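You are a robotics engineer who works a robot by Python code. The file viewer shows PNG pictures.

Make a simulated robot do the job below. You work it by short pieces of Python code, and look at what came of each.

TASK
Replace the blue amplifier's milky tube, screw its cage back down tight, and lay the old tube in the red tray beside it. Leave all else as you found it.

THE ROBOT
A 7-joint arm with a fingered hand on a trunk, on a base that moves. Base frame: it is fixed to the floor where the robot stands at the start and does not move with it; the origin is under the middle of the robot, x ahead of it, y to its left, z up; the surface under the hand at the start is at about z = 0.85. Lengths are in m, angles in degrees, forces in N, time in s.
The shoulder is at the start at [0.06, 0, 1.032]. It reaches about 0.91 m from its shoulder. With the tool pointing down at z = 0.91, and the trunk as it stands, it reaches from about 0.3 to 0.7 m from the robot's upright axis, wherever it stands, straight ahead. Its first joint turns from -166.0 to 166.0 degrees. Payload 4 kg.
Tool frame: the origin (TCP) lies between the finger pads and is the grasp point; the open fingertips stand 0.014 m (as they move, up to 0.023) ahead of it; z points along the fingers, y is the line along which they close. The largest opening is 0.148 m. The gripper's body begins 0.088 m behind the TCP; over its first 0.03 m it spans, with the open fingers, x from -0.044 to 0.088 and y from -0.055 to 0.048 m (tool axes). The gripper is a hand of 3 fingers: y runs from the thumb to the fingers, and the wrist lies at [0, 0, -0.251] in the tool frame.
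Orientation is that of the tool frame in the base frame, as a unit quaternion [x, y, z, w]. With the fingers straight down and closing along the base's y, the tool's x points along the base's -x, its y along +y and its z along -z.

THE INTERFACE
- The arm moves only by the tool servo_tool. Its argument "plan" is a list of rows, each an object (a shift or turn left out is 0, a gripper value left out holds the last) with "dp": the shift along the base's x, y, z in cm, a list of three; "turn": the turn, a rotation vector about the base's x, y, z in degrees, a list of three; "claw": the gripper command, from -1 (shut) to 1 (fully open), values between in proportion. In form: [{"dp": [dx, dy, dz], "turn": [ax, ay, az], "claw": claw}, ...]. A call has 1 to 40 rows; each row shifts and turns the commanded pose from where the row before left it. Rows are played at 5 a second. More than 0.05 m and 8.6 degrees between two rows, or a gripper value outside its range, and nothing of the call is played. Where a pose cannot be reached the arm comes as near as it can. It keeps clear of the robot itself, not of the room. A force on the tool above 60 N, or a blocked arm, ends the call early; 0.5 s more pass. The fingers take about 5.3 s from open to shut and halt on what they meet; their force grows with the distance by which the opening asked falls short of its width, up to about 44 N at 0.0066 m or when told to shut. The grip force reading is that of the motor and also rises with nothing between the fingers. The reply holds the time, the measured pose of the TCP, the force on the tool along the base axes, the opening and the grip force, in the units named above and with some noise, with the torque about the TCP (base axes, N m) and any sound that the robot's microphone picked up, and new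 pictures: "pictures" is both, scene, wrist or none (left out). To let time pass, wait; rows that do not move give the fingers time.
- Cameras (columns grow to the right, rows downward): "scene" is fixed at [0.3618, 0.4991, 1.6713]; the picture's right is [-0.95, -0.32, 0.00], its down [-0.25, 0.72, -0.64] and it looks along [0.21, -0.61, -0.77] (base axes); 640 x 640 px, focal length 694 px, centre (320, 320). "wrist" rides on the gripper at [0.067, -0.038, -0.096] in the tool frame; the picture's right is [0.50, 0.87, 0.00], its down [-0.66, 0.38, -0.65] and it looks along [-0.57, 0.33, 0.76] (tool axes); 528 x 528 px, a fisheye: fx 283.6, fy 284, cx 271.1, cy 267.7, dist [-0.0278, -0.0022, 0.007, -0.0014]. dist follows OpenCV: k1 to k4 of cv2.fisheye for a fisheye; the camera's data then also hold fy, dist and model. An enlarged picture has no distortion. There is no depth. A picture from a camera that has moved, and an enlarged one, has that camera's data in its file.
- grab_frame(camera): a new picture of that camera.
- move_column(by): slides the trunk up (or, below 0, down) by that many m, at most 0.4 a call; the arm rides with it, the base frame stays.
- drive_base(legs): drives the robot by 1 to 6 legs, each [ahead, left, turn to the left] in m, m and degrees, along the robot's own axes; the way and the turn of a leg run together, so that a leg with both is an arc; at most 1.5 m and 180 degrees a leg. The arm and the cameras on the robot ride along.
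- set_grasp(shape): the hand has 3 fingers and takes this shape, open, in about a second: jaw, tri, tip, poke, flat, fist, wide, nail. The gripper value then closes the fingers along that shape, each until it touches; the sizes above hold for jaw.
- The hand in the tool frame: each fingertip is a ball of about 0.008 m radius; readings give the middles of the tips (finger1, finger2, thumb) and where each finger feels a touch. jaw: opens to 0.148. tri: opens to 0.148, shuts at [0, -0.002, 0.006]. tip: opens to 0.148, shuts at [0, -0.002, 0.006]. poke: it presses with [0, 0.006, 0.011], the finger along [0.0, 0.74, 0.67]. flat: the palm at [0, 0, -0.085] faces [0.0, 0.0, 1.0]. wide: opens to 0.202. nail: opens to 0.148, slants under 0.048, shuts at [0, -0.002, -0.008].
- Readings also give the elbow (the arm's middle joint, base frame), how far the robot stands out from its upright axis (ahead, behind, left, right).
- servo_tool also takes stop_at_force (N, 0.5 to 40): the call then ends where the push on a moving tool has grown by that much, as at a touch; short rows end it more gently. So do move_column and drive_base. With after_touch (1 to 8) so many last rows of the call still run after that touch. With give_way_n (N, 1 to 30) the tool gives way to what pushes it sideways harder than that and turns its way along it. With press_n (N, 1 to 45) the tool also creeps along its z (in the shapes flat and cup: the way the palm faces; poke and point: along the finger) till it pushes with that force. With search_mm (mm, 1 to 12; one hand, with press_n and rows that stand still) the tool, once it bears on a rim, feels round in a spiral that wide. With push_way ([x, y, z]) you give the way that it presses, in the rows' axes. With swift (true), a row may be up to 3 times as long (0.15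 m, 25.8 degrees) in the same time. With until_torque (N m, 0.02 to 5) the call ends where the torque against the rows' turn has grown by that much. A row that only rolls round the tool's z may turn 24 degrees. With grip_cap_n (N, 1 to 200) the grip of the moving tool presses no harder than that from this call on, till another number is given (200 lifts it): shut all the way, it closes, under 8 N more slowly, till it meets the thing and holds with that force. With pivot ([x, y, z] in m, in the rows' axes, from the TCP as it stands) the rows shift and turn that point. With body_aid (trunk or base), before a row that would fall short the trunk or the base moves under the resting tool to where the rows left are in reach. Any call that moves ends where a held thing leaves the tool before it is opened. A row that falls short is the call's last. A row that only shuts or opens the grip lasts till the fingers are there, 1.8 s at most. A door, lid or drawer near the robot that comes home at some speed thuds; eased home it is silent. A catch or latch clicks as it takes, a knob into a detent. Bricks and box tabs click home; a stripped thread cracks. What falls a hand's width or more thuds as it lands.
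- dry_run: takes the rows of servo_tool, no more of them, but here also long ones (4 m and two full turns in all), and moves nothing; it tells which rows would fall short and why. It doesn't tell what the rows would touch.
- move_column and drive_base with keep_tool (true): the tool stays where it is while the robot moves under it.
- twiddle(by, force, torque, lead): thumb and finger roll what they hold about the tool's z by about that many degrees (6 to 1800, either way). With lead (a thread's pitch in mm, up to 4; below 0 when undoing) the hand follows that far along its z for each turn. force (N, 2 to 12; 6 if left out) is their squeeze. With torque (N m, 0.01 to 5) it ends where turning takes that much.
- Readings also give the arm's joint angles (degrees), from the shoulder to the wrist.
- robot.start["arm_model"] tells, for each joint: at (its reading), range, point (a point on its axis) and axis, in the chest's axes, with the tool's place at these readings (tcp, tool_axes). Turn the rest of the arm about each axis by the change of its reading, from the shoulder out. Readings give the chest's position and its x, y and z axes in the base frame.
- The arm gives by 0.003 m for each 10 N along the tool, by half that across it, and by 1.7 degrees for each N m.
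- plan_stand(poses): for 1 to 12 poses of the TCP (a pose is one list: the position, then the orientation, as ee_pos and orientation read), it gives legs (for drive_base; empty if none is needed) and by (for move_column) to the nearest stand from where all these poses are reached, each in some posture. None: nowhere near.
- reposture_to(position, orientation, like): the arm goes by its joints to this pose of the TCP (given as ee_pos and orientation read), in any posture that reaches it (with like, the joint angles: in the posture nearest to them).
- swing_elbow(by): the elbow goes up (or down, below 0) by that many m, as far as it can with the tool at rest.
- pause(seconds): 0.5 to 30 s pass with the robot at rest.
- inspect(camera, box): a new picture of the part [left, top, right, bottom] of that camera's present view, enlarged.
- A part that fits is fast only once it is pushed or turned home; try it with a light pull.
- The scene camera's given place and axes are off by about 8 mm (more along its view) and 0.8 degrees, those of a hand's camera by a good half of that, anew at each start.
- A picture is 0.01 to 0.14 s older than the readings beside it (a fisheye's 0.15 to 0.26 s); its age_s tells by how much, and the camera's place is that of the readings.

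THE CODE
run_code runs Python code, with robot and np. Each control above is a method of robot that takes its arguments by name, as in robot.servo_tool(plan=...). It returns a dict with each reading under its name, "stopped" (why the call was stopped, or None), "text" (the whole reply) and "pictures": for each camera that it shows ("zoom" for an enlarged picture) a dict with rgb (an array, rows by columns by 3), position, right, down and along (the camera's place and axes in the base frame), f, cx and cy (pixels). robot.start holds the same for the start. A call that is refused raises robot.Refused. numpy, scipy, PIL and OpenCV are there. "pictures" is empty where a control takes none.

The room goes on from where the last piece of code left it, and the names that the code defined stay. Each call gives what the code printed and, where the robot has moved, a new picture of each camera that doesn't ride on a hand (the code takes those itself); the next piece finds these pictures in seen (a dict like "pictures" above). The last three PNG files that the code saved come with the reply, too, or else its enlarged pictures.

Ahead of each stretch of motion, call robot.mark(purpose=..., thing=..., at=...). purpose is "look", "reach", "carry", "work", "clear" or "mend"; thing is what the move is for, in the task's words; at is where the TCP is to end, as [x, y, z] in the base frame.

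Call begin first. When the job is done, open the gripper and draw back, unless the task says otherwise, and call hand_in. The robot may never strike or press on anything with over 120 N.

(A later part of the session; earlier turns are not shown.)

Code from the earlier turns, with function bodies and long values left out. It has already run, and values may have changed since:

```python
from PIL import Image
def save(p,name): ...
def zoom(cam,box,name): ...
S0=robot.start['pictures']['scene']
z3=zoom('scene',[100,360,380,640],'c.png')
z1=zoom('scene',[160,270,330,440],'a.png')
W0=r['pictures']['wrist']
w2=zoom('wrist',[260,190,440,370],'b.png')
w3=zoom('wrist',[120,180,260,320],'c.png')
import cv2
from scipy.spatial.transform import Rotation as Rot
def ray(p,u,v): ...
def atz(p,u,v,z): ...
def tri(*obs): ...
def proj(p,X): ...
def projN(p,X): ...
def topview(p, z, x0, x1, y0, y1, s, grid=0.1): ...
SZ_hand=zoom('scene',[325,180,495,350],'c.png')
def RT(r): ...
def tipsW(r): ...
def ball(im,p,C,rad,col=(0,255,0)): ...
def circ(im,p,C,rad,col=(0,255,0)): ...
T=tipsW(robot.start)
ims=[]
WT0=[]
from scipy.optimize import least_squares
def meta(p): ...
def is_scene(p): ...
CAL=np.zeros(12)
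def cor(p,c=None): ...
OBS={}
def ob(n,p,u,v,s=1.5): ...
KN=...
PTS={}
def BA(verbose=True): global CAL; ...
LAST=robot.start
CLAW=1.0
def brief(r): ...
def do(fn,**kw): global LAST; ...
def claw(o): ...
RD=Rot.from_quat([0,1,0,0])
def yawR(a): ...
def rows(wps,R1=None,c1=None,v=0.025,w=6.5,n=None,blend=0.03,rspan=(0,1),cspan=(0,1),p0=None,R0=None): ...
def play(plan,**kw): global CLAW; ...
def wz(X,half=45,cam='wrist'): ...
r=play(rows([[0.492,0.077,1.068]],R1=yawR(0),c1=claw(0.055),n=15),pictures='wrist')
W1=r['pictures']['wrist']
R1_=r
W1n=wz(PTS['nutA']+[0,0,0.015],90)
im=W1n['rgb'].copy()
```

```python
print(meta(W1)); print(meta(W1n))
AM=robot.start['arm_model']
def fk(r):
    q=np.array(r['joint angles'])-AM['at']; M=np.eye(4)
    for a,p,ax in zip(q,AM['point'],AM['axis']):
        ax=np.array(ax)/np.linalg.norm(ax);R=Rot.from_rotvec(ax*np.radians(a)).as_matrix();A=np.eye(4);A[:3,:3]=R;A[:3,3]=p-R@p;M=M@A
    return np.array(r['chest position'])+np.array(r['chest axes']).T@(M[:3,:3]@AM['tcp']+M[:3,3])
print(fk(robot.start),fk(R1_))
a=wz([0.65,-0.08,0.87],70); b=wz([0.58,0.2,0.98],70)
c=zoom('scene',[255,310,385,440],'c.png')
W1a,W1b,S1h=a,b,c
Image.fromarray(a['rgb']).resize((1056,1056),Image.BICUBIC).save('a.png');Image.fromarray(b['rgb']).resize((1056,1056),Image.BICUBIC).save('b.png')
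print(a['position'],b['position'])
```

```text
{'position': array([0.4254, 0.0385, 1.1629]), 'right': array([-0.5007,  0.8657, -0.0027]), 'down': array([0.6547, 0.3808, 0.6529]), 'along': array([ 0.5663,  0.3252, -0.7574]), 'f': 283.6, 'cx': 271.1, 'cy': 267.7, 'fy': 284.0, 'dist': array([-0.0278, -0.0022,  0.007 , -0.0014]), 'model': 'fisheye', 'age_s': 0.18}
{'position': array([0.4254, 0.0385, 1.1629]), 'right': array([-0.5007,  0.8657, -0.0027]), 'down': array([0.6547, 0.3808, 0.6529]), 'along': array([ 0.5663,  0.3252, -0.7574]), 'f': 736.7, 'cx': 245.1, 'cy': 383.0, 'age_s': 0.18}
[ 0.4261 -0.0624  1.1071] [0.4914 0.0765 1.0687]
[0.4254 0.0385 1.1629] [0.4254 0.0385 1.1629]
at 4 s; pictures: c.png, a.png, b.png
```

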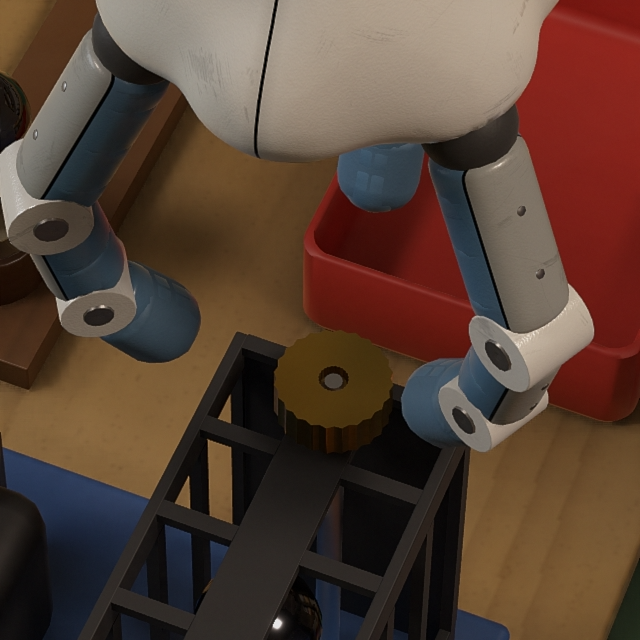

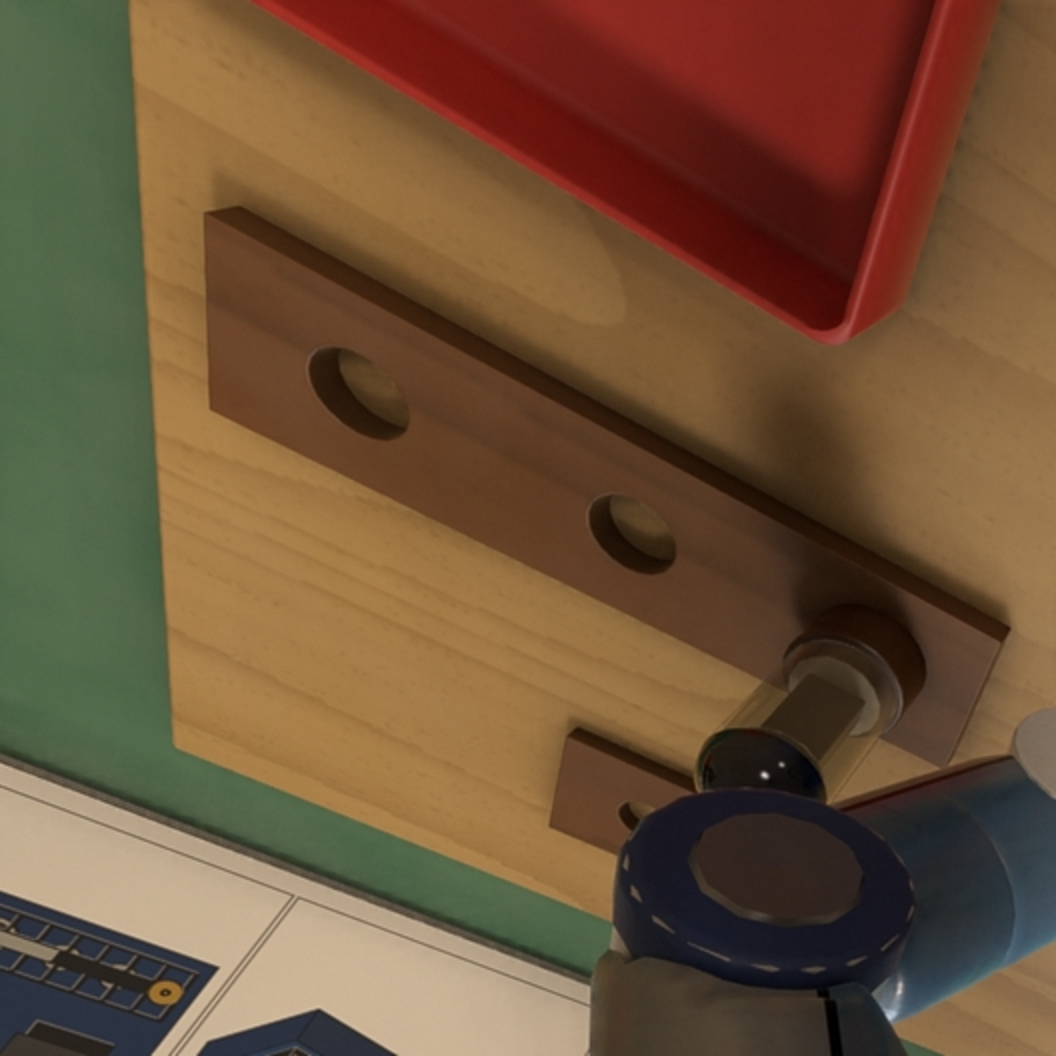

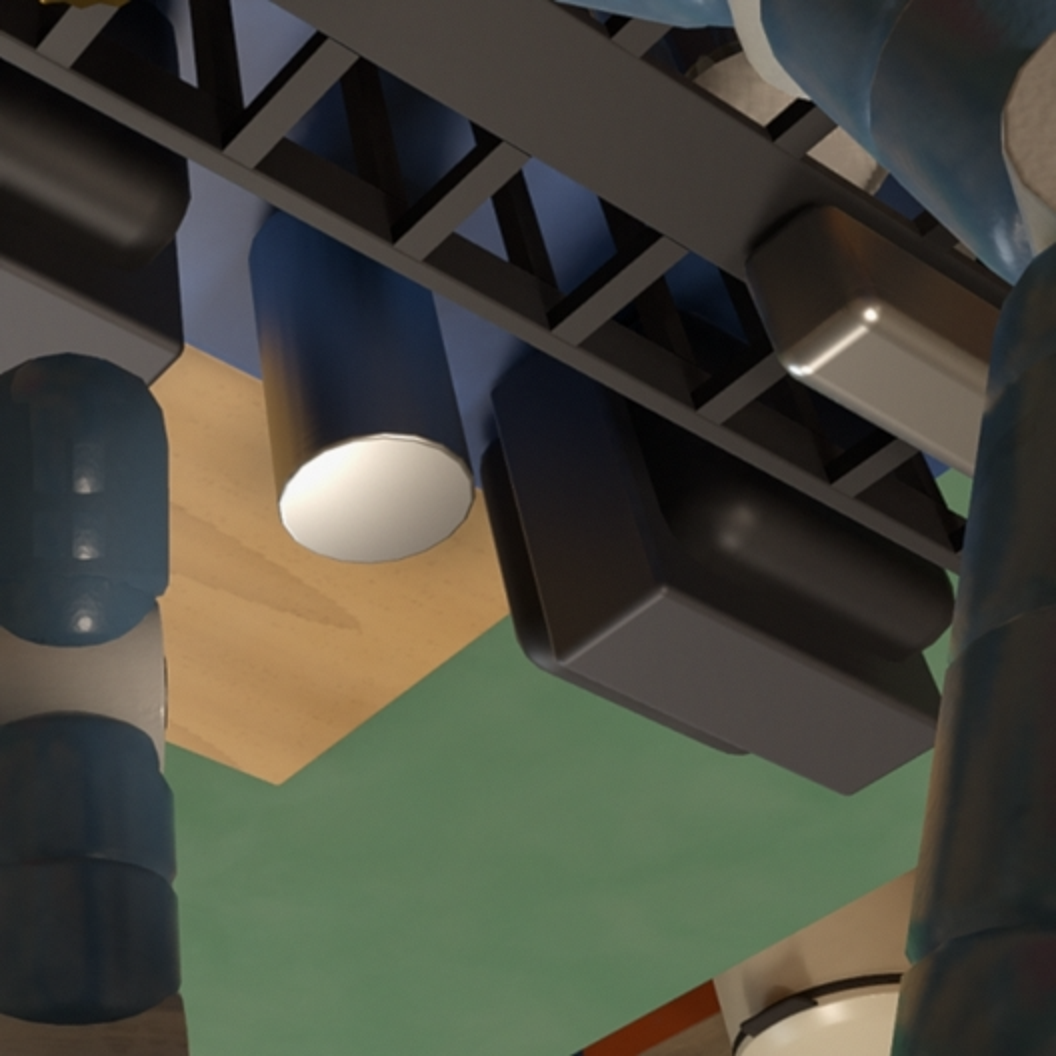

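```python
W1f=robot.inspect(camera='wrist',box=[330,170,460,300])['pictures']['zoom']
W1t=robot.inspect(camera='wrist',box=[100,170,230,300])['pictures']['zoom']
Image.fromarray(np.hstack([W1t['rgb'],W1f['rgb']])).save('a.png')
SZ_t=zoom('scene',[110,380,290,560],'b.png')
SZ_b=zoom('scene',[110,480,270,640],'c.png')
```

```text
at 4 s; pictures: a.png, b.png, c.png
```

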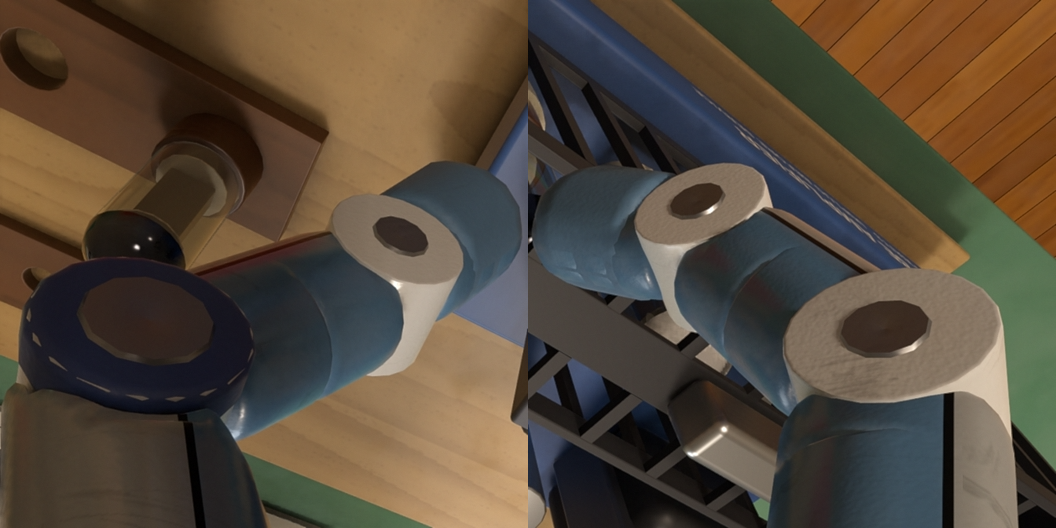

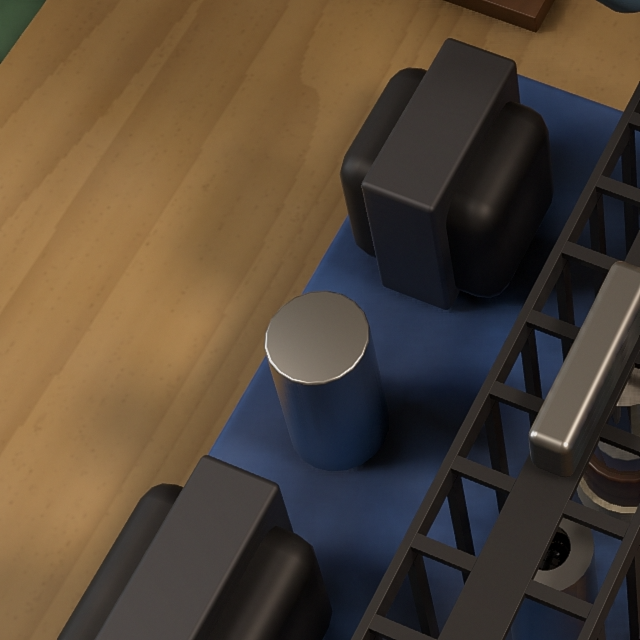

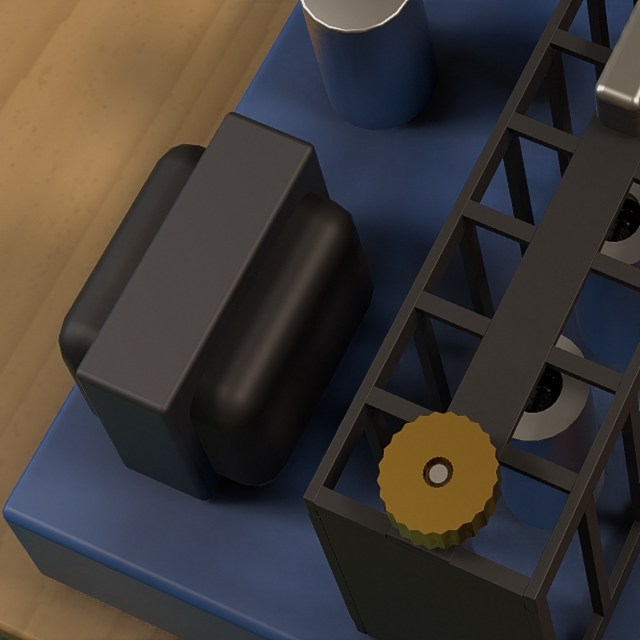

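```python
OFF=np.array([0.066,-0.038,-0.0942])
def camR(p): 
    R=np.stack([p['right'],p['down'],p['along']],1);U,_,V=np.linalg.svd(R);return U@V
RCT=RD.as_matrix().T@camR(W0)
def tool(p):
    R=camR(p)@RCT.T; return R,p['position']-R@OFF
print(tool(W0)[1],tool(W1)[1])
h=lambda u,v:((u+.5)/2-.5,(v+.5)/2-.5)
OBS['nutA']=[];ob('nutA',S1h,333,377.5);ob('nutA',w2,257,326);ob('nutA',W1n,*h(531,493),1)
ob('cagec1',W1n,*h(318,555));ob('cagec2',W1n,*h(582,163),2);ob('cap',W1b,*h(377,498),1)
ob('h1',W1a,*h(358,393));ob('h2',W1a,*h(631,533));ob('rackc1',W1a,*h(205,213));ob('rackc2',W1a,*h(210,409));ob('rackc3',W1a,*h(1003,641))
ob('t1a',SZ_t,448,39);ob('t1a',W1n,*h(250,808));ob('t1b',SZ_t,514,62);ob('t1b',W1n,*h(319,724))
ob('t2a',SZ_b,230,114);ob('t2a',W1b,*h(560,663));ob('t2b',SZ_b,312,145);ob('t2b',W1b,*h(666,590));ob('t2c',SZ_b,77,374);ob('t2c',W1b,*h(850,794))
ob('brd1',S0,213,257.5,1);ob('brd1',W1a,*h(174,746))
ob('brd2',w2,192,470);ob('brd2',W1b,*h(279,785))
EK=[np.array([np.cos(a),np.sin(a),0]) for a in np.radians([30,150,270])]
SYM=[ # (feature, finger, side, tool pose, pic, u, v, sigma)
 (0,0,-1,tool(W0),meta(WT0[0]),211,355,3),(0,2,1,tool(W0),meta(WT0[2]),378,355,3),(0,1,-1,tool(W0),meta(SZ_hand),99,345,1.5),(0,0,1,tool(W0),meta(SZ_hand),538,456,1.5),
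 (1,0,-1,tool(W1),meta(W1f),696-528,199,3),(1,2,1,tool(W1),meta(W1t),401,235,3),(1,1,-1,tool(W1),meta(S1h),98.5,316,1.5),(1,0,1,tool(W1),meta(S1h),463.5,420,1.5),
 (2,0,-1,tool(W1),meta(W1f),885-528,327,3),(2,1,-1,tool(W1),meta(S1h),51,229,1.5),(2,0,1,tool(W1),meta(S1h),497,355,1.5)]
KN=[(tool(W0)[1]+tool(W0)[0]@(0.082*EK[k]+[0,0,0.006]),p,u,v,s) for k,(X,p,u,v,s) in zip([0,1,2,1,0],KN[:5])]
t1=[tool(W1)[1]+tool(W1)[0]@(0.0348*EK[k]+[0,0,0.0055]) for k in range(3)]
KN+=[(t1[0],meta(W1n),*h(908,480),8),(t1[1],meta(W1n),*h(512,946),8),(t1[2],meta(W1n),*h(165,483),8),(t1[1],meta(S1h),162,324,5),(t1[0],meta(S1h),438,402,5),(t1[2],meta(S1h),378,175,5)]
def BA(verbose=True):
    global CAL
    names=[n for n in OBS if len(OBS[n])>=2]
    X0=[tri(*[(cor(p),u,v) for p,u,v,s in OBS[n]])[0] for n in names]
    sig=np.array([.0045,.0045,.007]+[np.radians(.45)]*3+[.008,.008,.014]+[np.radians(.8)]*3)
    def symX(x,q):
        g=x[-8:];w=g[6] if q[0]<2 else g[7];e=EK[q[1]]
        return q[3][1]+q[3][0]@(g[2*q[0]]*e+q[2]*w*np.cross([0,0,1],e)+[0,0,g[2*q[0]+1]])
    def f(x):
        c=x[:12];res=list(c/sig);cache={}
        def cc(p):
            key=(tuple(p['position']),p['f'],p['cx'],p['cy'],tuple(p['along']))
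            if key not in cache: cache[key]=cor(p,c)
            return cache[key]
        for i,n in enumerate(names):
            for p,u,v,s in OBS[n]: res+=list((proj(cc(p),x[12+3*i:15+3*i])-[u,v])/s)
        for X,p,u,v,s in KN: res+=list((proj(cc(p),X)-[u,v])/s)
        for q in SYM: res+=list((proj(cc(q[4]),symX(x,q))-q[5:7])/q[7])
        return np.array(res)
    s=least_squares(f,np.concatenate([CAL]+X0+[[.075,-.01,.05,-.005,.06,-.03,.01,.01]]),x_scale=0.005)
    CAL=s.x[:12];cov=np.linalg.inv(s.jac.T@s.jac);sd=np.sqrt(np.diag(cov))
    for i,n in enumerate(names): PTS[n]=s.x[12+3*i:15+3*i]
    if verbose:
        print('wrist mm',CAL[:3]*1e3,'deg',np.degrees(CAL[3:6]),'sd',sd[:3]*1e3,np.degrees(sd[3:6]));print('scene mm',CAL[6:9]*1e3,'deg',np.degrees(CAL[9:]));print('rms',np.sqrt(np.mean(s.fun**2)))
        for i,n in enumerate(names): print(n,PTS[n],'sd',np.round(sd[12+3*i:15+3*i]*1e3,1),'res',[np.round(proj(cor(p),PTS[n])-[u,v],1).tolist() for p,u,v,s_ in OBS[n]])
        print('known',[np.round(proj(cor(p),X)-[u,v],1).tolist() for X,p,u,v,s_ in KN])
        print('sym',s.x[-8:],[np.round(proj(cor(q[4]),symX(s.x,q))-q[5:7],1).tolist() for q in SYM])
BA()
print('nutB',atz(cor(SZ_b),438,472,PTS['nutA'][2]))
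im=W1n['rgb'].copy()
for C in t1: ball(im,cor(W1n),C,0.008)
circ(im,cor(W1n),PTS['nutA'],0.013);circ(im,cor(W1n),PTS['nutA']-[0,0,0.012],0.013,(255,0,0))
Image.fromarray(im).resize((1056,1056),Image.BICUBIC).save('b.png')
```

```text
[ 0.4258 -0.0614  1.1066] [0.4913 0.0763 1.0686]
wrist mm [ -5.5661   3.0466 -13.9906] deg [0.5652 0.5188 0.6779] sd [0.4081 0.4714 0.7096] [0.1367 0.1501 0.1394]
scene mm [-2.3338 -8.2913 23.4712] deg [-0.681   1.1138 -0.2759]
rms 1.5727545146746442
nutA [0.4892 0.0759 1.0335] sd [0.3 0.3 0.7] res [[-1.7, -1.4], [-0.0, 0.1], [0.7, -0.7]]
h1 [ 0.6143 -0.1561  0.8713] sd [1.2 1.1 1.5] res [[0.0, 0.6], [-0.2, 0.4], [-0.3, -0.2]]
h2 [ 0.618  -0.0947  0.8726] sd [1.1 1.  1.4] res [[0.6, 0.6], [-0.7, 0.5], [0.1, 0.3]]
s1 [ 0.7183 -0.0846  0.8669] sd [1.3 1.2 1.6] res [[0.1, 0.1], [-0.1, 0.1]]
s2 [ 0.7213 -0.0351  0.8675] sd [1.2 1.1 1.5] res [[0.5, 0.9], [-1.0, 0.9]]
rackc1 [ 0.5877 -0.1842  0.871 ] sd [1.1 1.1 1.5] res [[0.1, 0.5], [-0.9, 1.3], [0.6, -1.1]]
rackc2 [ 0.6363 -0.1876  0.8705] sd [1.2 1.2 1.6] res [[-0.5, -0.7], [0.4, 0.1], [0.3, -0.8]]
rackc3 [ 0.5989 -0.0023  0.874 ] sd [1.  0.9 1.3] res [[0.1, 0.5], [0.2, 0.3], [-0.8, -0.1]]
cap [0.5891 0.1907 0.9781] sd [0.6 0.6 0.9] res [[-0.5, -0.5], [0.4, -0.1], [0.1, -0.1]]
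cagec1 [0.5164 0.0621 1.0193] sd [0.6 0.4 0.9] res [[-1.4, -1.8], [0.2, -0.5], [0.8, -0.5]]
cagec2 [0.46   0.0653 1.0207] sd [0.5 0.4 0.9] res [[-0.7, -1.7], [-0.8, -1.1], [1.9, 0.4]]
t1a [0.5917 0.0815 0.9823] sd [0.7 0.6 1. ] res [[0.1, 0.2], [-0.2, 0.1]]
t1b [0.5677 0.0835 0.9836] sd [0.6 0.5 1. ] res [[0.0, 0.1], [-0.1, 0.1]]
t2a [0.6022 0.2381 0.9844] sd [0.6 0.6 0.9] res [[-0.6, -0.7], [0.9, -0.9]]
t2b [0.5782 0.2394 0.9854] sd [0.5 0.6 0.9] res [[0.0, 0.0], [-0.0, 0.0]]
t2c [0.6069 0.3101 0.9852] sd [0.6 0.7 1. ] res [[0.2, 0.2], [-0.3, 0.3]]
brd1 [ 0.7636 -0.2125  0.8618] sd [3.4 2.9 3.8] res [[-0.0, 0.3], [-0.2, 0.1]]
brd2 [0.7938 0.3271 0.8717] sd [9.4 7.8 7.7] res [[-0.1, 0.2], [0.1, -0.1]]
known [[-7.3, -10.7], [15.4, 1.7], [22.1, 3.7], [-1.1, -1.4], [0.7, -1.8], [-12.3, 11.5], [8.6, -11.5], [12.7, 13.4], [1.3, -1.2], [-2.2, -2.0], [-4.2, -1.6]]
sym [ 0.0777 -0.015   0.0486 -0.0111  0.0577 -0.044   0.0073  0.008 ] [[10.0, -8.0], [17.2, 11.6], [-2.0, -0.1], [4.6, 0.4], [-13.7, 15.7], [-28.3, -23.0], [3.7, 0.4], [-4.1, -2.3], [0.8, 6.7], [0.7, 2.6], [0.6, 1.3]]
nutB [0.5054 0.3162 1.0335]
at 4 s; pictures: b.png
```

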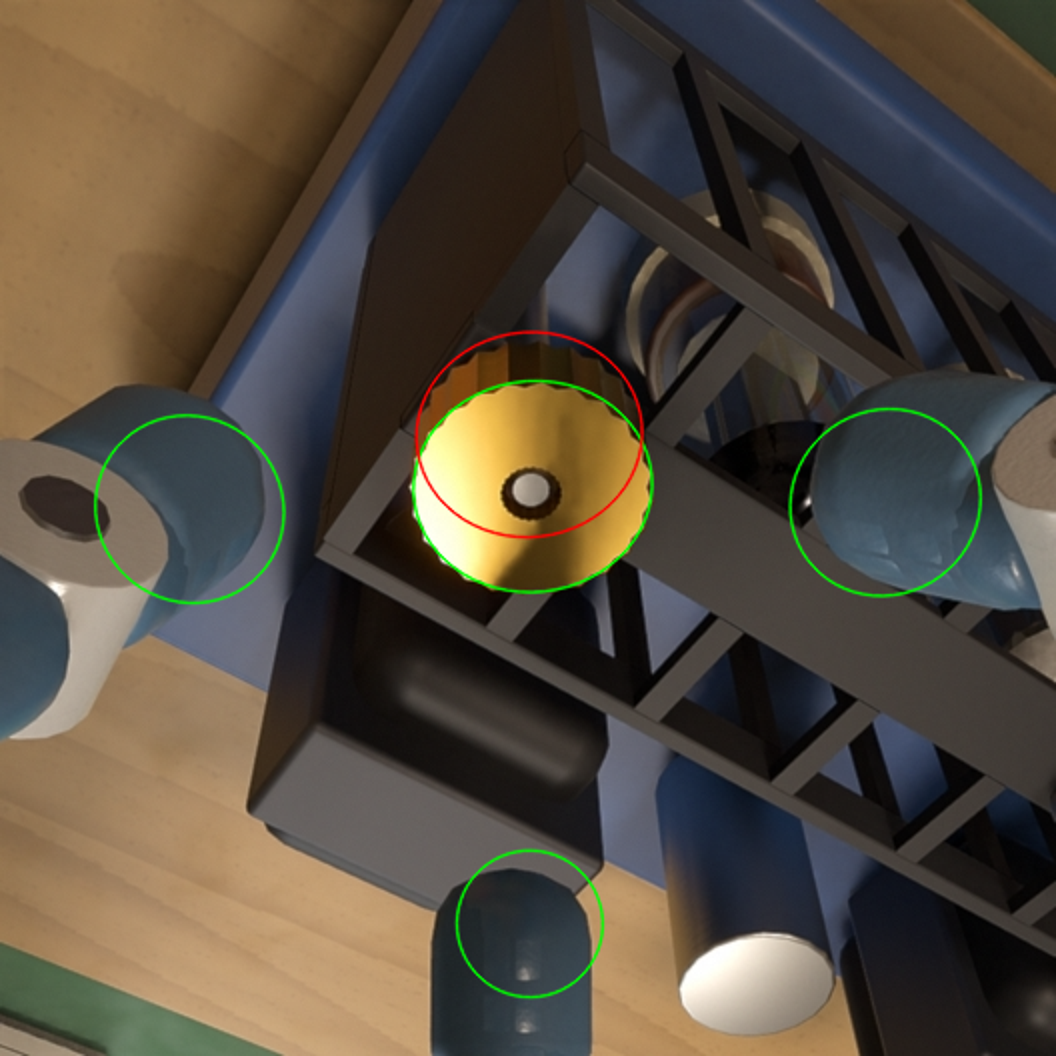

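```python
SYM_all=list(SYM);KN_all=list(KN)
SYM=[q for q in SYM_all if not(q[1]==2)]
KN=[(X,p,u,v,s*2.5) for X,p,u,v,s in KN_all]
BA()
print('nutB',atz(cor(SZ_b),438,472,PTS['nutA'][2]))
im=W1n['rgb'].copy()
for C in t1: ball(im,cor(W1n),C,0.008)
circ(im,cor(W1n),PTS['nutA'],0.013);circ(im,cor(W1n),PTS['nutA']-[0,0,0.010],0.013,(255,0,0))
Image.fromarray(im).resize((1056,1056),Image.BICUBIC).save('b.png')
im=S1h['rgb'].copy()
for C in t1: ball(im,cor(S1h),C,0.008)
circ(im,cor(S1h),PTS['nutA'],0.013);circ(im,cor(S1h),PTS['nutA']-[0,0,0.010],0.013,(255,0,0))
Image.fromarray(im).save('a.png')
```

```text
wrist mm [ -2.5937   1.9003 -13.2481] deg [ 0.0565  0.0098 -0.0646] sd [0.592  0.8944 1.2153] [0.178  0.1612 0.1928]
scene mm [ 2.7549 -1.4749 14.482 ] deg [-0.1797  0.6416 -0.2979]
rms 0.5180953841353875
nutA [0.4895 0.0773 1.0328] sd [0.4 0.4 1.3] res [[-0.5, -0.2], [-0.0, 0.6], [0.1, -0.3]]
h1 [ 0.6181 -0.1557  0.8742] sd [1.4 1.3 2. ] res [[0.2, 0.4], [-0.4, 0.4], [-0.0, -0.1]]
h2 [ 0.6217 -0.0942  0.8746] sd [1.3 1.3 1.9] res [[0.6, 0.2], [-0.8, 0.3], [0.6, 0.3]]
s1 [ 0.7229 -0.0836  0.8695] sd [1.5 1.4 2.1] res [[-0.1, -0.2], [0.2, -0.2]]
s2 [ 0.7258 -0.0338  0.8696] sd [1.5 1.4 2.1] res [[0.3, 0.5], [-0.6, 0.6]]
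rackc1 [ 0.5914 -0.1839  0.874 ] sd [1.4 1.3 2. ] res [[0.1, 0.6], [-1.0, 1.4], [0.6, -1.2]]
rackc2 [ 0.6404 -0.1872  0.8739] sd [1.5 1.4 2.1] res [[-0.3, -0.9], [0.2, 0.1], [0.6, -0.7]]
rackc3 [ 0.6023 -0.0017  0.8747] sd [1.2 1.1 1.8] res [[-0.2, -0.1], [0.3, -0.1], [-0.2, -0.1]]
cap [0.5908 0.1931 0.9767] sd [0.7 0.8 1.5] res [[-0.5, -0.5], [0.1, -0.2], [0.1, -0.1]]
cagec1 [0.517  0.0635 1.0189] sd [0.6 0.6 1.5] res [[-0.8, -1.0], [0.0, -0.2], [0.5, -0.3]]
cagec2 [0.4604 0.0664 1.0198] sd [0.5 0.6 1.5] res [[-0.6, -1.2], [-0.6, -0.7], [1.4, 0.1]]
t1a [0.5937 0.0831 0.9821] sd [0.8 0.8 1.6] res [[0.3, 0.4], [-0.4, 0.4]]
t1b [0.5694 0.085  0.9832] sd [0.7 0.7 1.5] res [[0.3, 0.4], [-0.3, 0.3]]
t2a [0.6037 0.2411 0.9827] sd [0.6 0.9 1.5] res [[-0.7, -0.8], [1.0, -1.0]]
t2b [0.5796 0.2423 0.9833] sd [0.6 0.8 1.5] res [[-0.1, -0.1], [0.1, -0.1]]
t2c [0.6083 0.3139 0.9827] sd [0.6 1.  1.6] res [[0.0, 0.0], [-0.1, 0.1]]
brd1 [ 0.7693 -0.2126  0.8661] sd [3.6 3.  4.1] res [[0.0, -0.1], [0.1, -0.0]]
brd2 [0.7965 0.3292 0.8726] sd [9.5 7.8 7.8] res [[-0.1, 0.2], [0.1, -0.1]]
known [[-9.3, -7.1], [0.6, -1.5], [8.8, -3.2], [1.6, -0.4], [-2.2, -2.9], [-19.2, 12.8], [0.7, -12.2], [2.9, 10.8], [6.7, -7.0], [-0.3, -8.9], [-0.4, -4.4]]
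sym [ 0.0773 -0.0155  0.051  -0.0105  0.0591 -0.0439  0.008   0.0092] [[2.8, -3.9], [1.7, 1.2], [-1.2, -1.5], [-6.7, 4.3], [-1.7, -0.2], [2.2, 0.5], [0.2, 2.4], [0.0, 1.3], [0.2, 0.1]]
nutB [0.5045 0.3204 1.0328]
at 4 s; pictures: b.png, a.png
```

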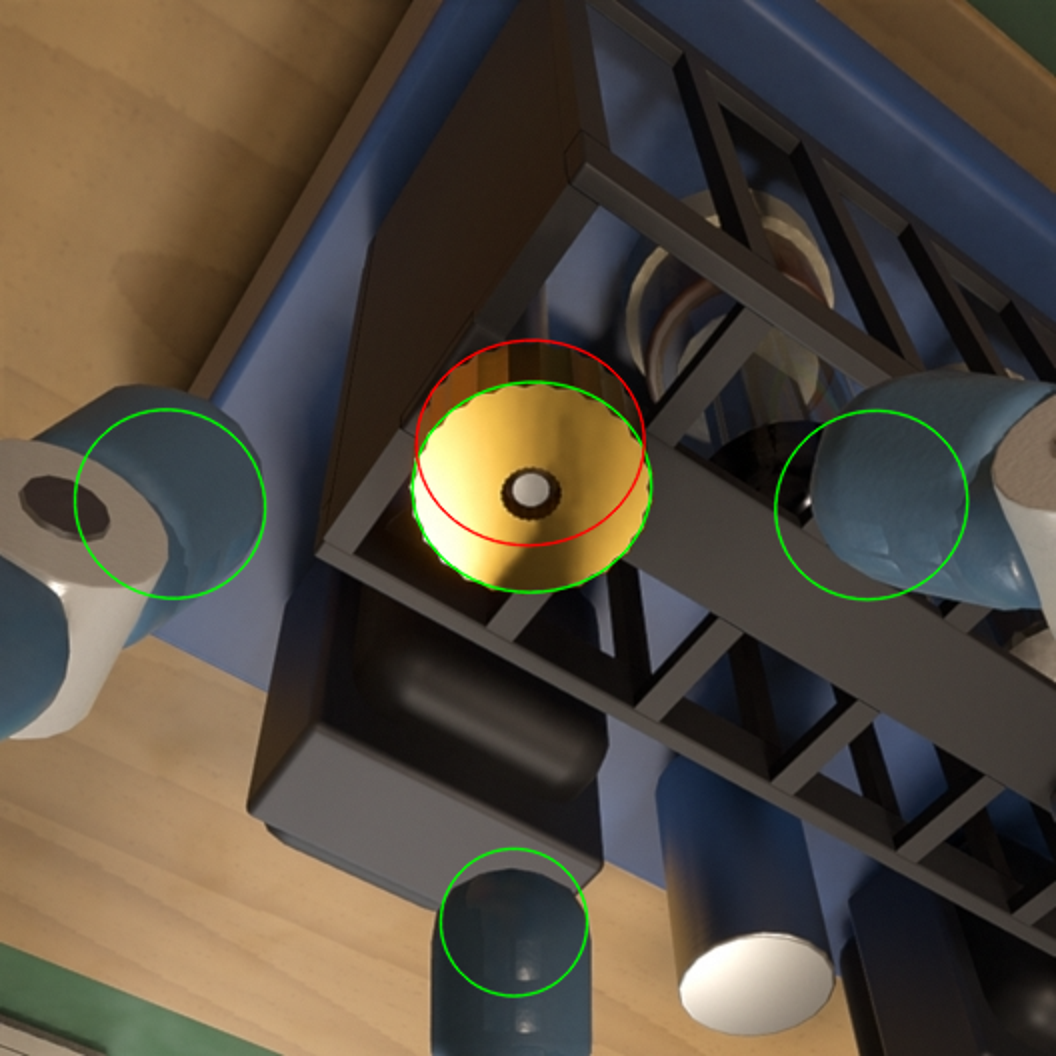

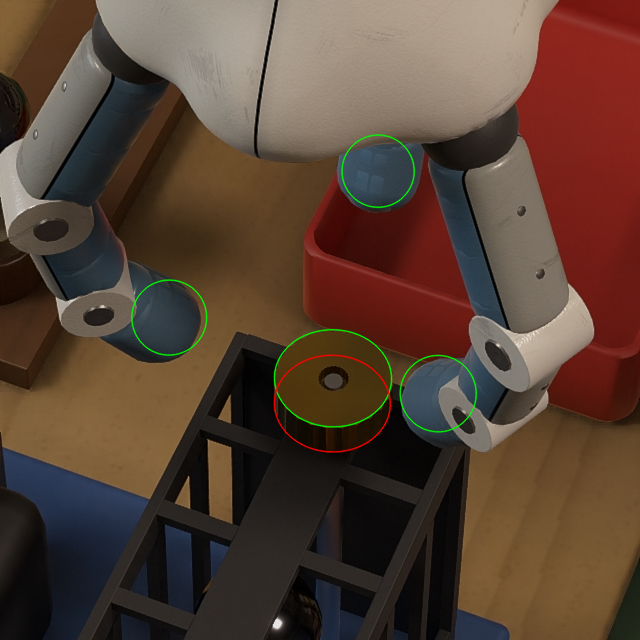

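```python
def cur():
    p=robot.grab_frame(camera='wrist')['pictures']['wrist'];R,t=tool(p);return t,Rot.from_matrix(R)
def go(wps,R1=None,c1=None,tail=[],sk={},**kw):
    t,R=cur();return play(rows(wps,R1=R1,c1=c1,p0=t,R0=R,**kw)+tail,**sk)
def st(r=None):
    r=LAST if r is None else r;t,R=cur()
    skip=('elbow','trunk','robot x','stands','chest','orientation','shape')
    print('; '.join(l for l in r['text'].split('\n') if not l.startswith(skip)));print('  TCP',t,'rot',(R*RD.inv()).as_rotvec(degrees=True).round(2))
def big(p,name,im=None): Image.fromarray(p['rgb'] if im is None else im).resize((1056,1056),Image.BICUBIC).save(name)
NA=np.array([0.4895,0.0770])
robot.mark(purpose='reach',thing='cage nut nearer the tray',at=[*NA,1.035])
r=go([[*NA,1.043]],R1=yawR(0),c1=claw(0.036),n=5);st()
r=play([{'dp':[0,0,-0.1]}]*12,stop_at_force=2.0);st()
p=wz([*NA,1.03],70);big(p,'a.png');W2n=p
```

```text
time: 5.9; ee_pos: [0.4899, 0.0775, 1.0411]; wrist_force: [-1.0, -1.2, -0.1]; wrist_torque: [-0.02, 0.04, -0.01]; opening: 0.0365; finger_force: 0.1; fingertips: [[0.0213, 0.0122, 0.0051], [-0.0216, 0.0124, 0.0055], [-0.0003, -0.0255, 0.0047]]; joint angles: [-4.6, 13.8, 6.9, 92.9, -1.7, 73.3, -78.2]; joints allow a turn about the tool's z of: [260.0, -100.0]
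  TCP [0.4885 0.0788 1.0429] rot [-0.04  0.03 -0.  ]
time: 8.6; ee_pos: [0.489, 0.078, 1.0331]; wrist_force: [0.5, 1.4, 2.7]; wrist_torque: [0.05, -0.05, -0.01]; opening: 0.0357; finger_force: 0.1; fingertips: [[0.0221, 0.0132, 0.006], [-0.0223, 0.0125, 0.0059], [0.0005, -0.0263, 0.0054]]; touch: [[0.0204, 0.0142, 0.015], [-0.021, 0.0118, 0.0153], -]; joint angles: [-4.6, 14.2, 6.9, 93.8, -1.8, 72.0, -78.1]; joints allow a turn about the tool's z of: [260.0, -100.0]; stopped in row 11: the force on the tool changed by as much as was asked; the commanded pose now lies on the row's line, as far along as the tool got
  TCP [0.4903 0.0793 1.0337] rot [ 0.02 -0.04  0.01]
at 9 s; pictures: scene, a.png
```

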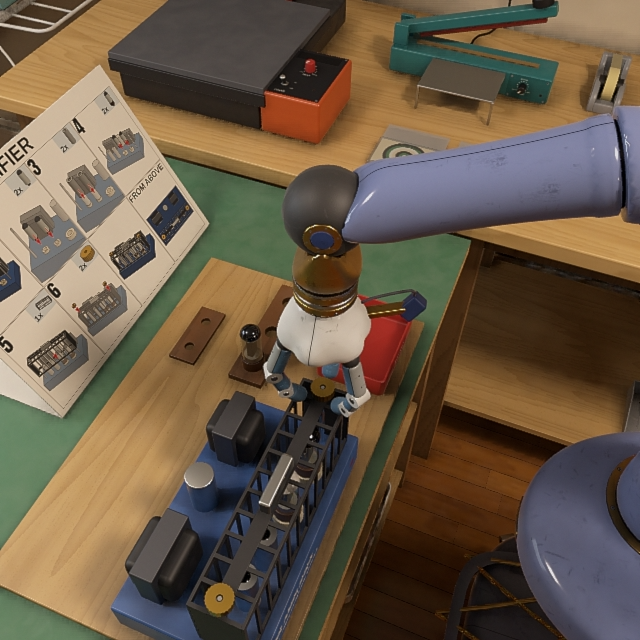

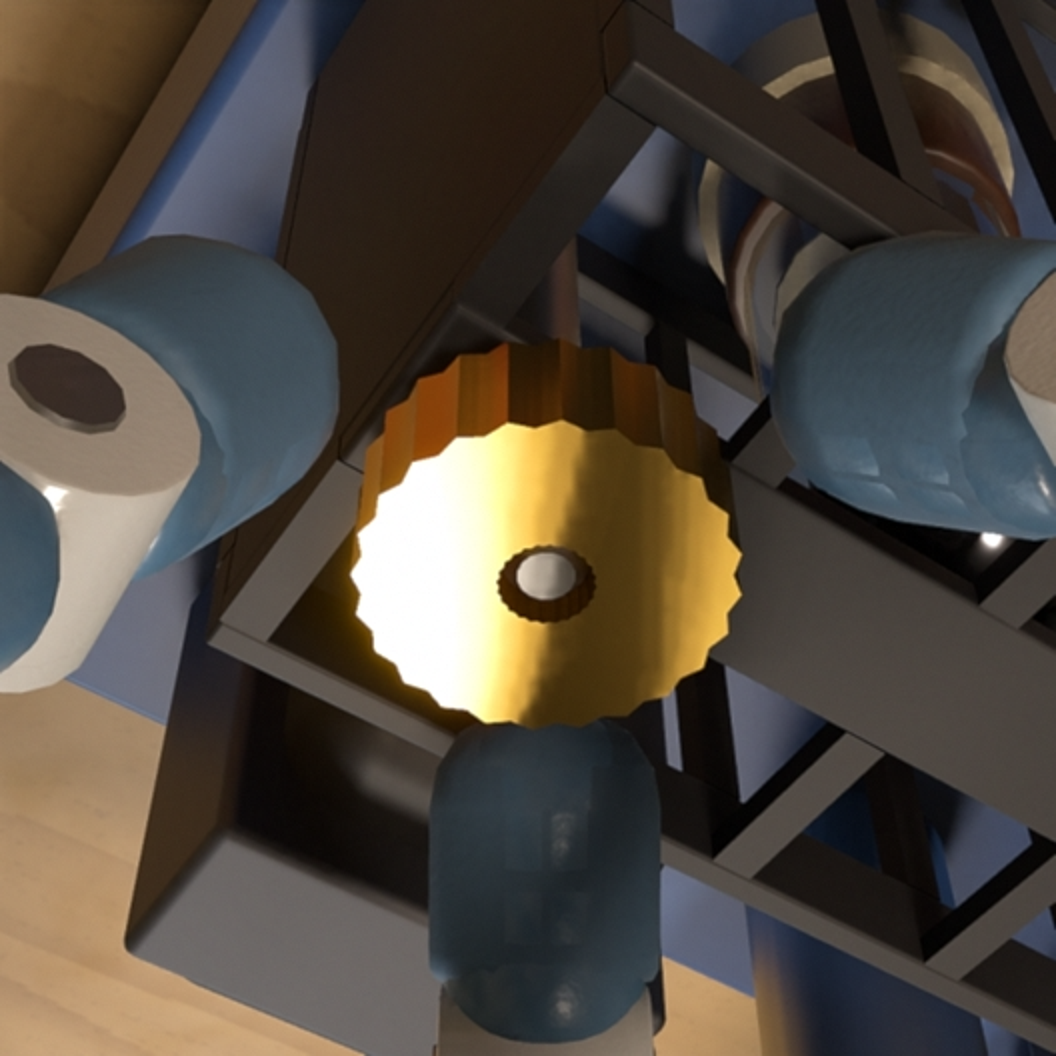

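```python
OFF=np.array([0.0665,-0.0384,-0.0955])
CMD=np.array([0.4893,0.0780,1.0325]); CR=yawR(0)
print('fk',fk(LAST))
def fix(p,t,R=None):
    q=dict(p);R=(camR(p)@RCT.T) if R is None else R.as_matrix()
    q['position']=np.array(t)+R@OFF;q['right'],q['down'],q['along']=(R@RCT).T;return q
P0=np.array([0.4259,-0.0612,1.1061]);P1=P0+[0.0652,0.1385,-0.0383];P2=np.array([0.4893,0.0780,1.0331])
def refix(p):
    if is_scene(p): return p
    for P in (P0,P1,P2):
        if np.linalg.norm(tool(p)[1]-P)<0.005: return fix(p,P,RD)
    return p
for n in OBS: OBS[n]=[(refix(p),u,v,s) for p,u,v,s in OBS[n]]
near=lambda t:min((P0,P1),key=lambda P:np.linalg.norm(P-t))
SYM=[(q[0],q[1],q[2],(RD.as_matrix(),near(q[3][1])),refix(q[4]))+q[5:] for q in SYM]
tp=lambda P,r,z,k:P+RD.apply(r*EK[k]+[0,0,z])
KN=[(X,refix(q[1]))+q[2:] for X,q in zip([tp(P0,.082,.006,k) for k in(0,1,2,1,0)]+[tp(P1,.035,.0055,k) for k in(0,1,2,1,0,2)],KN)]
W2f=refix(W2n)
ob('nutA',W2f,*h(546,583),1.5);ob('cagec1',W2f,*h(209,643),2);ob('cagec2',W2f,*h(636,62),3);ob('t1a',W2f,*h(126,946));ob('t1b',W2f,*h(228,829))
BA()
```

```text
fk [0.4899 0.0775 1.0344]
wrist mm [ -2.1837   1.6557 -12.571 ] deg [ 0.054  -0.1404 -0.5283] sd [0.4761 0.8741 1.1649] [0.1442 0.1278 0.1668]
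scene mm [ 6.1515  3.5542 11.7806] deg [ 0.1269  0.3389 -0.364 ]
rms 0.5319839222501805
nutA [0.4898 0.078  1.0315] sd [0.3 0.4 1.3] res [[-0.4, 0.2], [0.1, 1.0], [-1.0, -0.6], [1.3, 0.3]]
h1 [ 0.621  -0.1567  0.873 ] sd [1.3 1.2 2. ] res [[0.1, 0.3], [-0.1, 0.1], [-0.2, 0.2]]
h2 [ 0.6243 -0.0948  0.8733] sd [1.2 1.1 1.9] res [[0.5, 0.3], [-0.6, 0.2], [0.2, 0.5]]
s1 [ 0.7259 -0.0837  0.8687] sd [1.4 1.3 2.1] res [[-0.1, -0.3], [0.3, -0.2]]
s2 [ 0.7286 -0.0336  0.8686] sd [1.3 1.3 2. ] res [[0.3, 0.5], [-0.6, 0.6]]
rackc1 [ 0.5943 -0.1853  0.8728] sd [1.3 1.2 2. ] res [[0.1, 0.4], [-0.7, 0.9], [0.4, -0.7]]
rackc2 [ 0.6435 -0.1883  0.873 ] sd [1.4 1.2 2.1] res [[-0.4, -1.1], [0.5, -0.4], [0.4, -0.4]]
rackc3 [ 0.6043 -0.0017  0.873 ] sd [1.  1.  1.7] res [[-0.2, 0.2], [0.5, 0.1], [-0.7, -0.2]]
cap [0.5911 0.1947 0.9754] sd [0.7 0.8 1.5] res [[-0.5, -0.2], [0.8, 0.9], [-0.1, -0.4]]
cagec1 [0.5176 0.064  1.0177] sd [0.6 0.5 1.4] res [[-0.7, -1.2], [-0.3, 0.0], [-1.0, -0.7], [2.0, 0.3]]
cagec2 [0.4604 0.0669 1.0181] sd [0.5 0.5 1.5] res [[-0.2, -0.7], [-0.2, -0.8], [0.6, -0.5], [0.1, 1.4]]
t1a [0.5948 0.0839 0.9811] sd [0.7 0.6 1.4] res [[0.0, -0.1], [-1.7, 0.2], [1.2, -0.2]]
t1b [0.5704 0.0857 0.9819] sd [0.6 0.6 1.4] res [[0.1, 0.1], [-1.7, -0.2], [1.0, 0.2]]
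t2a [0.6038 0.2429 0.9816] sd [0.6 0.8 1.5] res [[-0.6, -0.7], [0.9, -0.8]]
t2b [0.5795 0.244  0.9821] sd [0.5 0.8 1.5] res [[0.1, 0.1], [-0.1, 0.1]]
t2c [0.608  0.3159 0.9814] sd [0.6 1.  1.5] res [[0.1, 0.1], [-0.2, 0.2]]
brd1 [ 0.7732 -0.2133  0.8658] sd [3.6 3.  4. ] res [[0.0, -0.1], [0.1, -0.0]]
brd2 [0.8038 0.337  0.866 ] sd [9.7 8.1 8. ] res [[-0.5, 0.9], [0.3, -0.5]]
known [[-9.5, -2.0], [-1.2, -3.9], [15.4, -5.9], [3.0, -1.3], [-2.6, -4.4], [-17.9, 13.7], [0.5, -12.5], [4.0, 9.0], [7.7, -7.2], [0.9, -8.6], [1.9, -3.5]]
sym [ 0.0777 -0.0152  0.0513 -0.0105  0.0596 -0.0439  0.0083  0.0095] [[3.2, -3.2], [1.6, 1.5], [-1.6, -1.4], [-5.8, 4.4], [-1.1, -0.4], [2.3, 0.9], [-0.1, 1.4], [-0.2, 0.6], [-0.0, 0.1]]
at 9 s; pictures: none, as the robot has not moved
```

```python
FKB=np.array([-0.0004,0.0006,-0.0010])
def play(plan,**kw):
    global CLAW,CMD,CR
    r=do('servo_tool',plan=plan,**kw)
    for q in plan:
        if 'claw' in q: CLAW=q['claw']
        CMD=CMD+np.array(q.get('dp',[0,0,0]))/100; CR=Rot.from_rotvec(q.get('turn',[0,0,0]),degrees=True)*CR
    if r['stopped'] or 'press_n' in kw or 'give_way_n' in kw: sync()
    return r
def sync():
    global CMD,CR
    t,R=cur();CMD=(t+np.array(LAST['ee_pos'])+2*(fk(LAST)+FKB))/4
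    if (R*CR.inv()).magnitude()>0.008: CR=R
def go(wps,R1=None,c1=None,tail=[],sk={},**kw):
    return play(rows(wps,R1=R1,c1=c1,p0=CMD,R0=CR,**kw)+tail,**sk)
def st(r=None):
    r=LAST if r is None else r;t,R=cur()
    skip=('elbow','trunk','robot x','stands','chest','orientation','shape')
    print('; '.join(l for l in r['text'].split('\n') if not l.startswith(skip)));print('  cam',t,'fk',fk(r)+FKB,'CMD',CMD,'rot',(R*RD.inv()).as_rotvec(degrees=True).round(2),'chest z',r['chest position'][2])
robot.mark(purpose='work',thing='unscrew the cage nut nearer the tray',at=[0.4897,0.078,1.04])
r=play([{'dp':[0.04,0,0.2]}]);st()
r=do('twiddle',by=-360,lead=-1.0);st()
p=wz([0.4898,0.078,1.03],70);big(p,'a.png');W3n=p
S3=zoom('scene',[255,310,385,440],'b.png')
```

```text
time: 9.2; ee_pos: [0.4893, 0.0791, 1.0355]; wrist_force: [0.4, 0.5, -0.4]; wrist_torque: [0.0, -0.04, 0.01]; opening: 0.036; finger_force: 0.0; fingertips: [[0.0233, 0.0122, 0.0063], [-0.0234, 0.0128, 0.0064], [0.0005, -0.0263, 0.0054]]; joint angles: [-4.6, 14.2, 7.0, 93.4, -1.8, 72.5, -78.1]; joints allow a turn about the tool's z of: [260.0, -100.0]
  cam [0.4897 0.0791 1.0355] fk [0.4893 0.0788 1.0357] CMD [0.4897 0.078  1.0345] rot [ 0.    0.04 -0.04] chest z 1.0321
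time: 36.2; ee_pos: [0.4898, 0.0786, 1.0355]; wrist_force: [0.2, -1.2, -0.5]; mean force: [-0.26, -0.02, 0.02]; wrist_torque: [-0.03, 0.01, -0.02]; opening: 0.0271; finger_force: 0.0; fingertips: [[0.0173, 0.01, 0.0051], [-0.0163, 0.0108, 0.0063], [0.0, -0.0197, 0.0049]]; joint angles: [-1.9, 14.7, 10.1, 92.9, -2.6, 73.1, -77.3]; fingers rolled: -360.0; strokes: 3
  cam [0.4913 0.0785 1.0348] fk [0.49   0.0776 1.0353] CMD [0.4897 0.078  1.0345] rot [-0.02  0.48 -0.26] chest z 1.0321
at 36 s; pictures: scene, a.png, b.png
```

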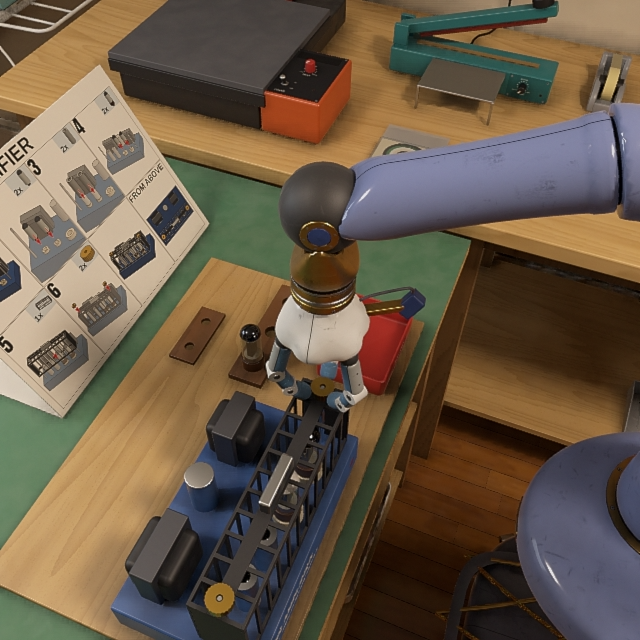

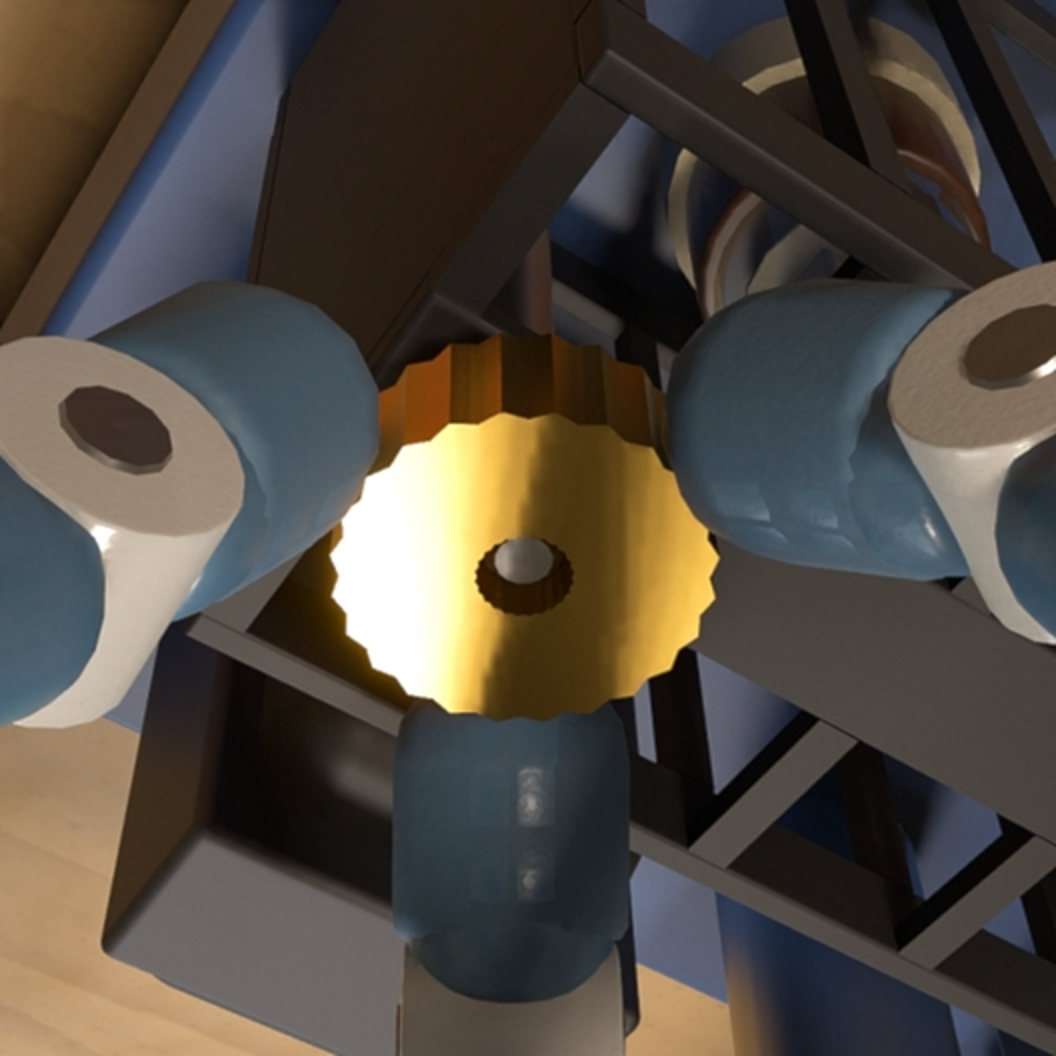

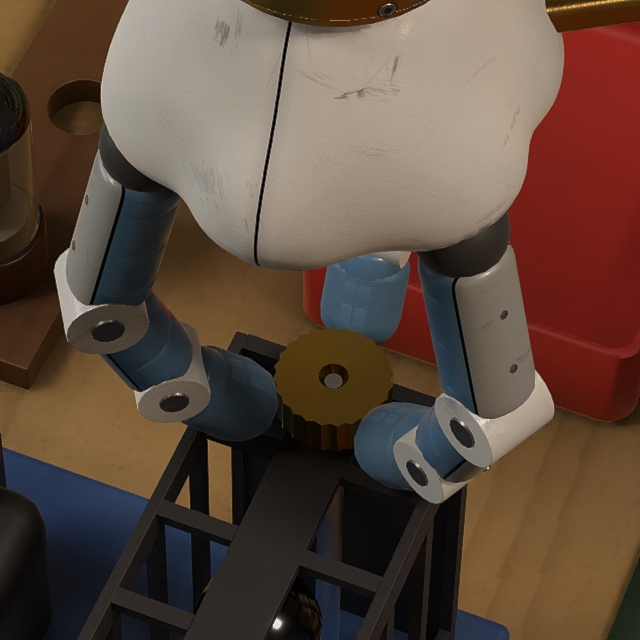

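```python
import time;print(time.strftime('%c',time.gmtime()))
r=do('twiddle',by=-1800,lead=-1.0);st()
p=wz([0.4898,0.078,1.035],70);big(p,'a.png');W4n=p
S4=zoom('scene',[255,310,385,440],'b.png');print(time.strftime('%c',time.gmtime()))
```

```text
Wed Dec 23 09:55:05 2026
time: 97.1; ee_pos: [0.489, 0.0797, 1.037]; wrist_force: [-1.0, 0.0, -0.5]; mean force: [0.08, -0.25, -0.26]; wrist_torque: [-0.03, 0.01, 0.02]; opening: 0.0305; finger_force: 0.0; fingertips: [[0.0205, 0.0123, 0.006], [-0.0201, 0.0122, 0.006], [0.0002, -0.0237, 0.0062]]; joint angles: [9.5, 15.6, 24.8, 92.7, -7.2, 73.8, -153.4]; fingers rolled: -980.0; strokes: 6
  cam [0.49   0.0791 1.037 ] fk [0.4892 0.079  1.0371] CMD [0.4897 0.078  1.0345] rot [-0.14  0.92 80.03] chest z 1.0321
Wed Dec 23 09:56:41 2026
at 97 s; pictures: scene, a.png, b.png
```

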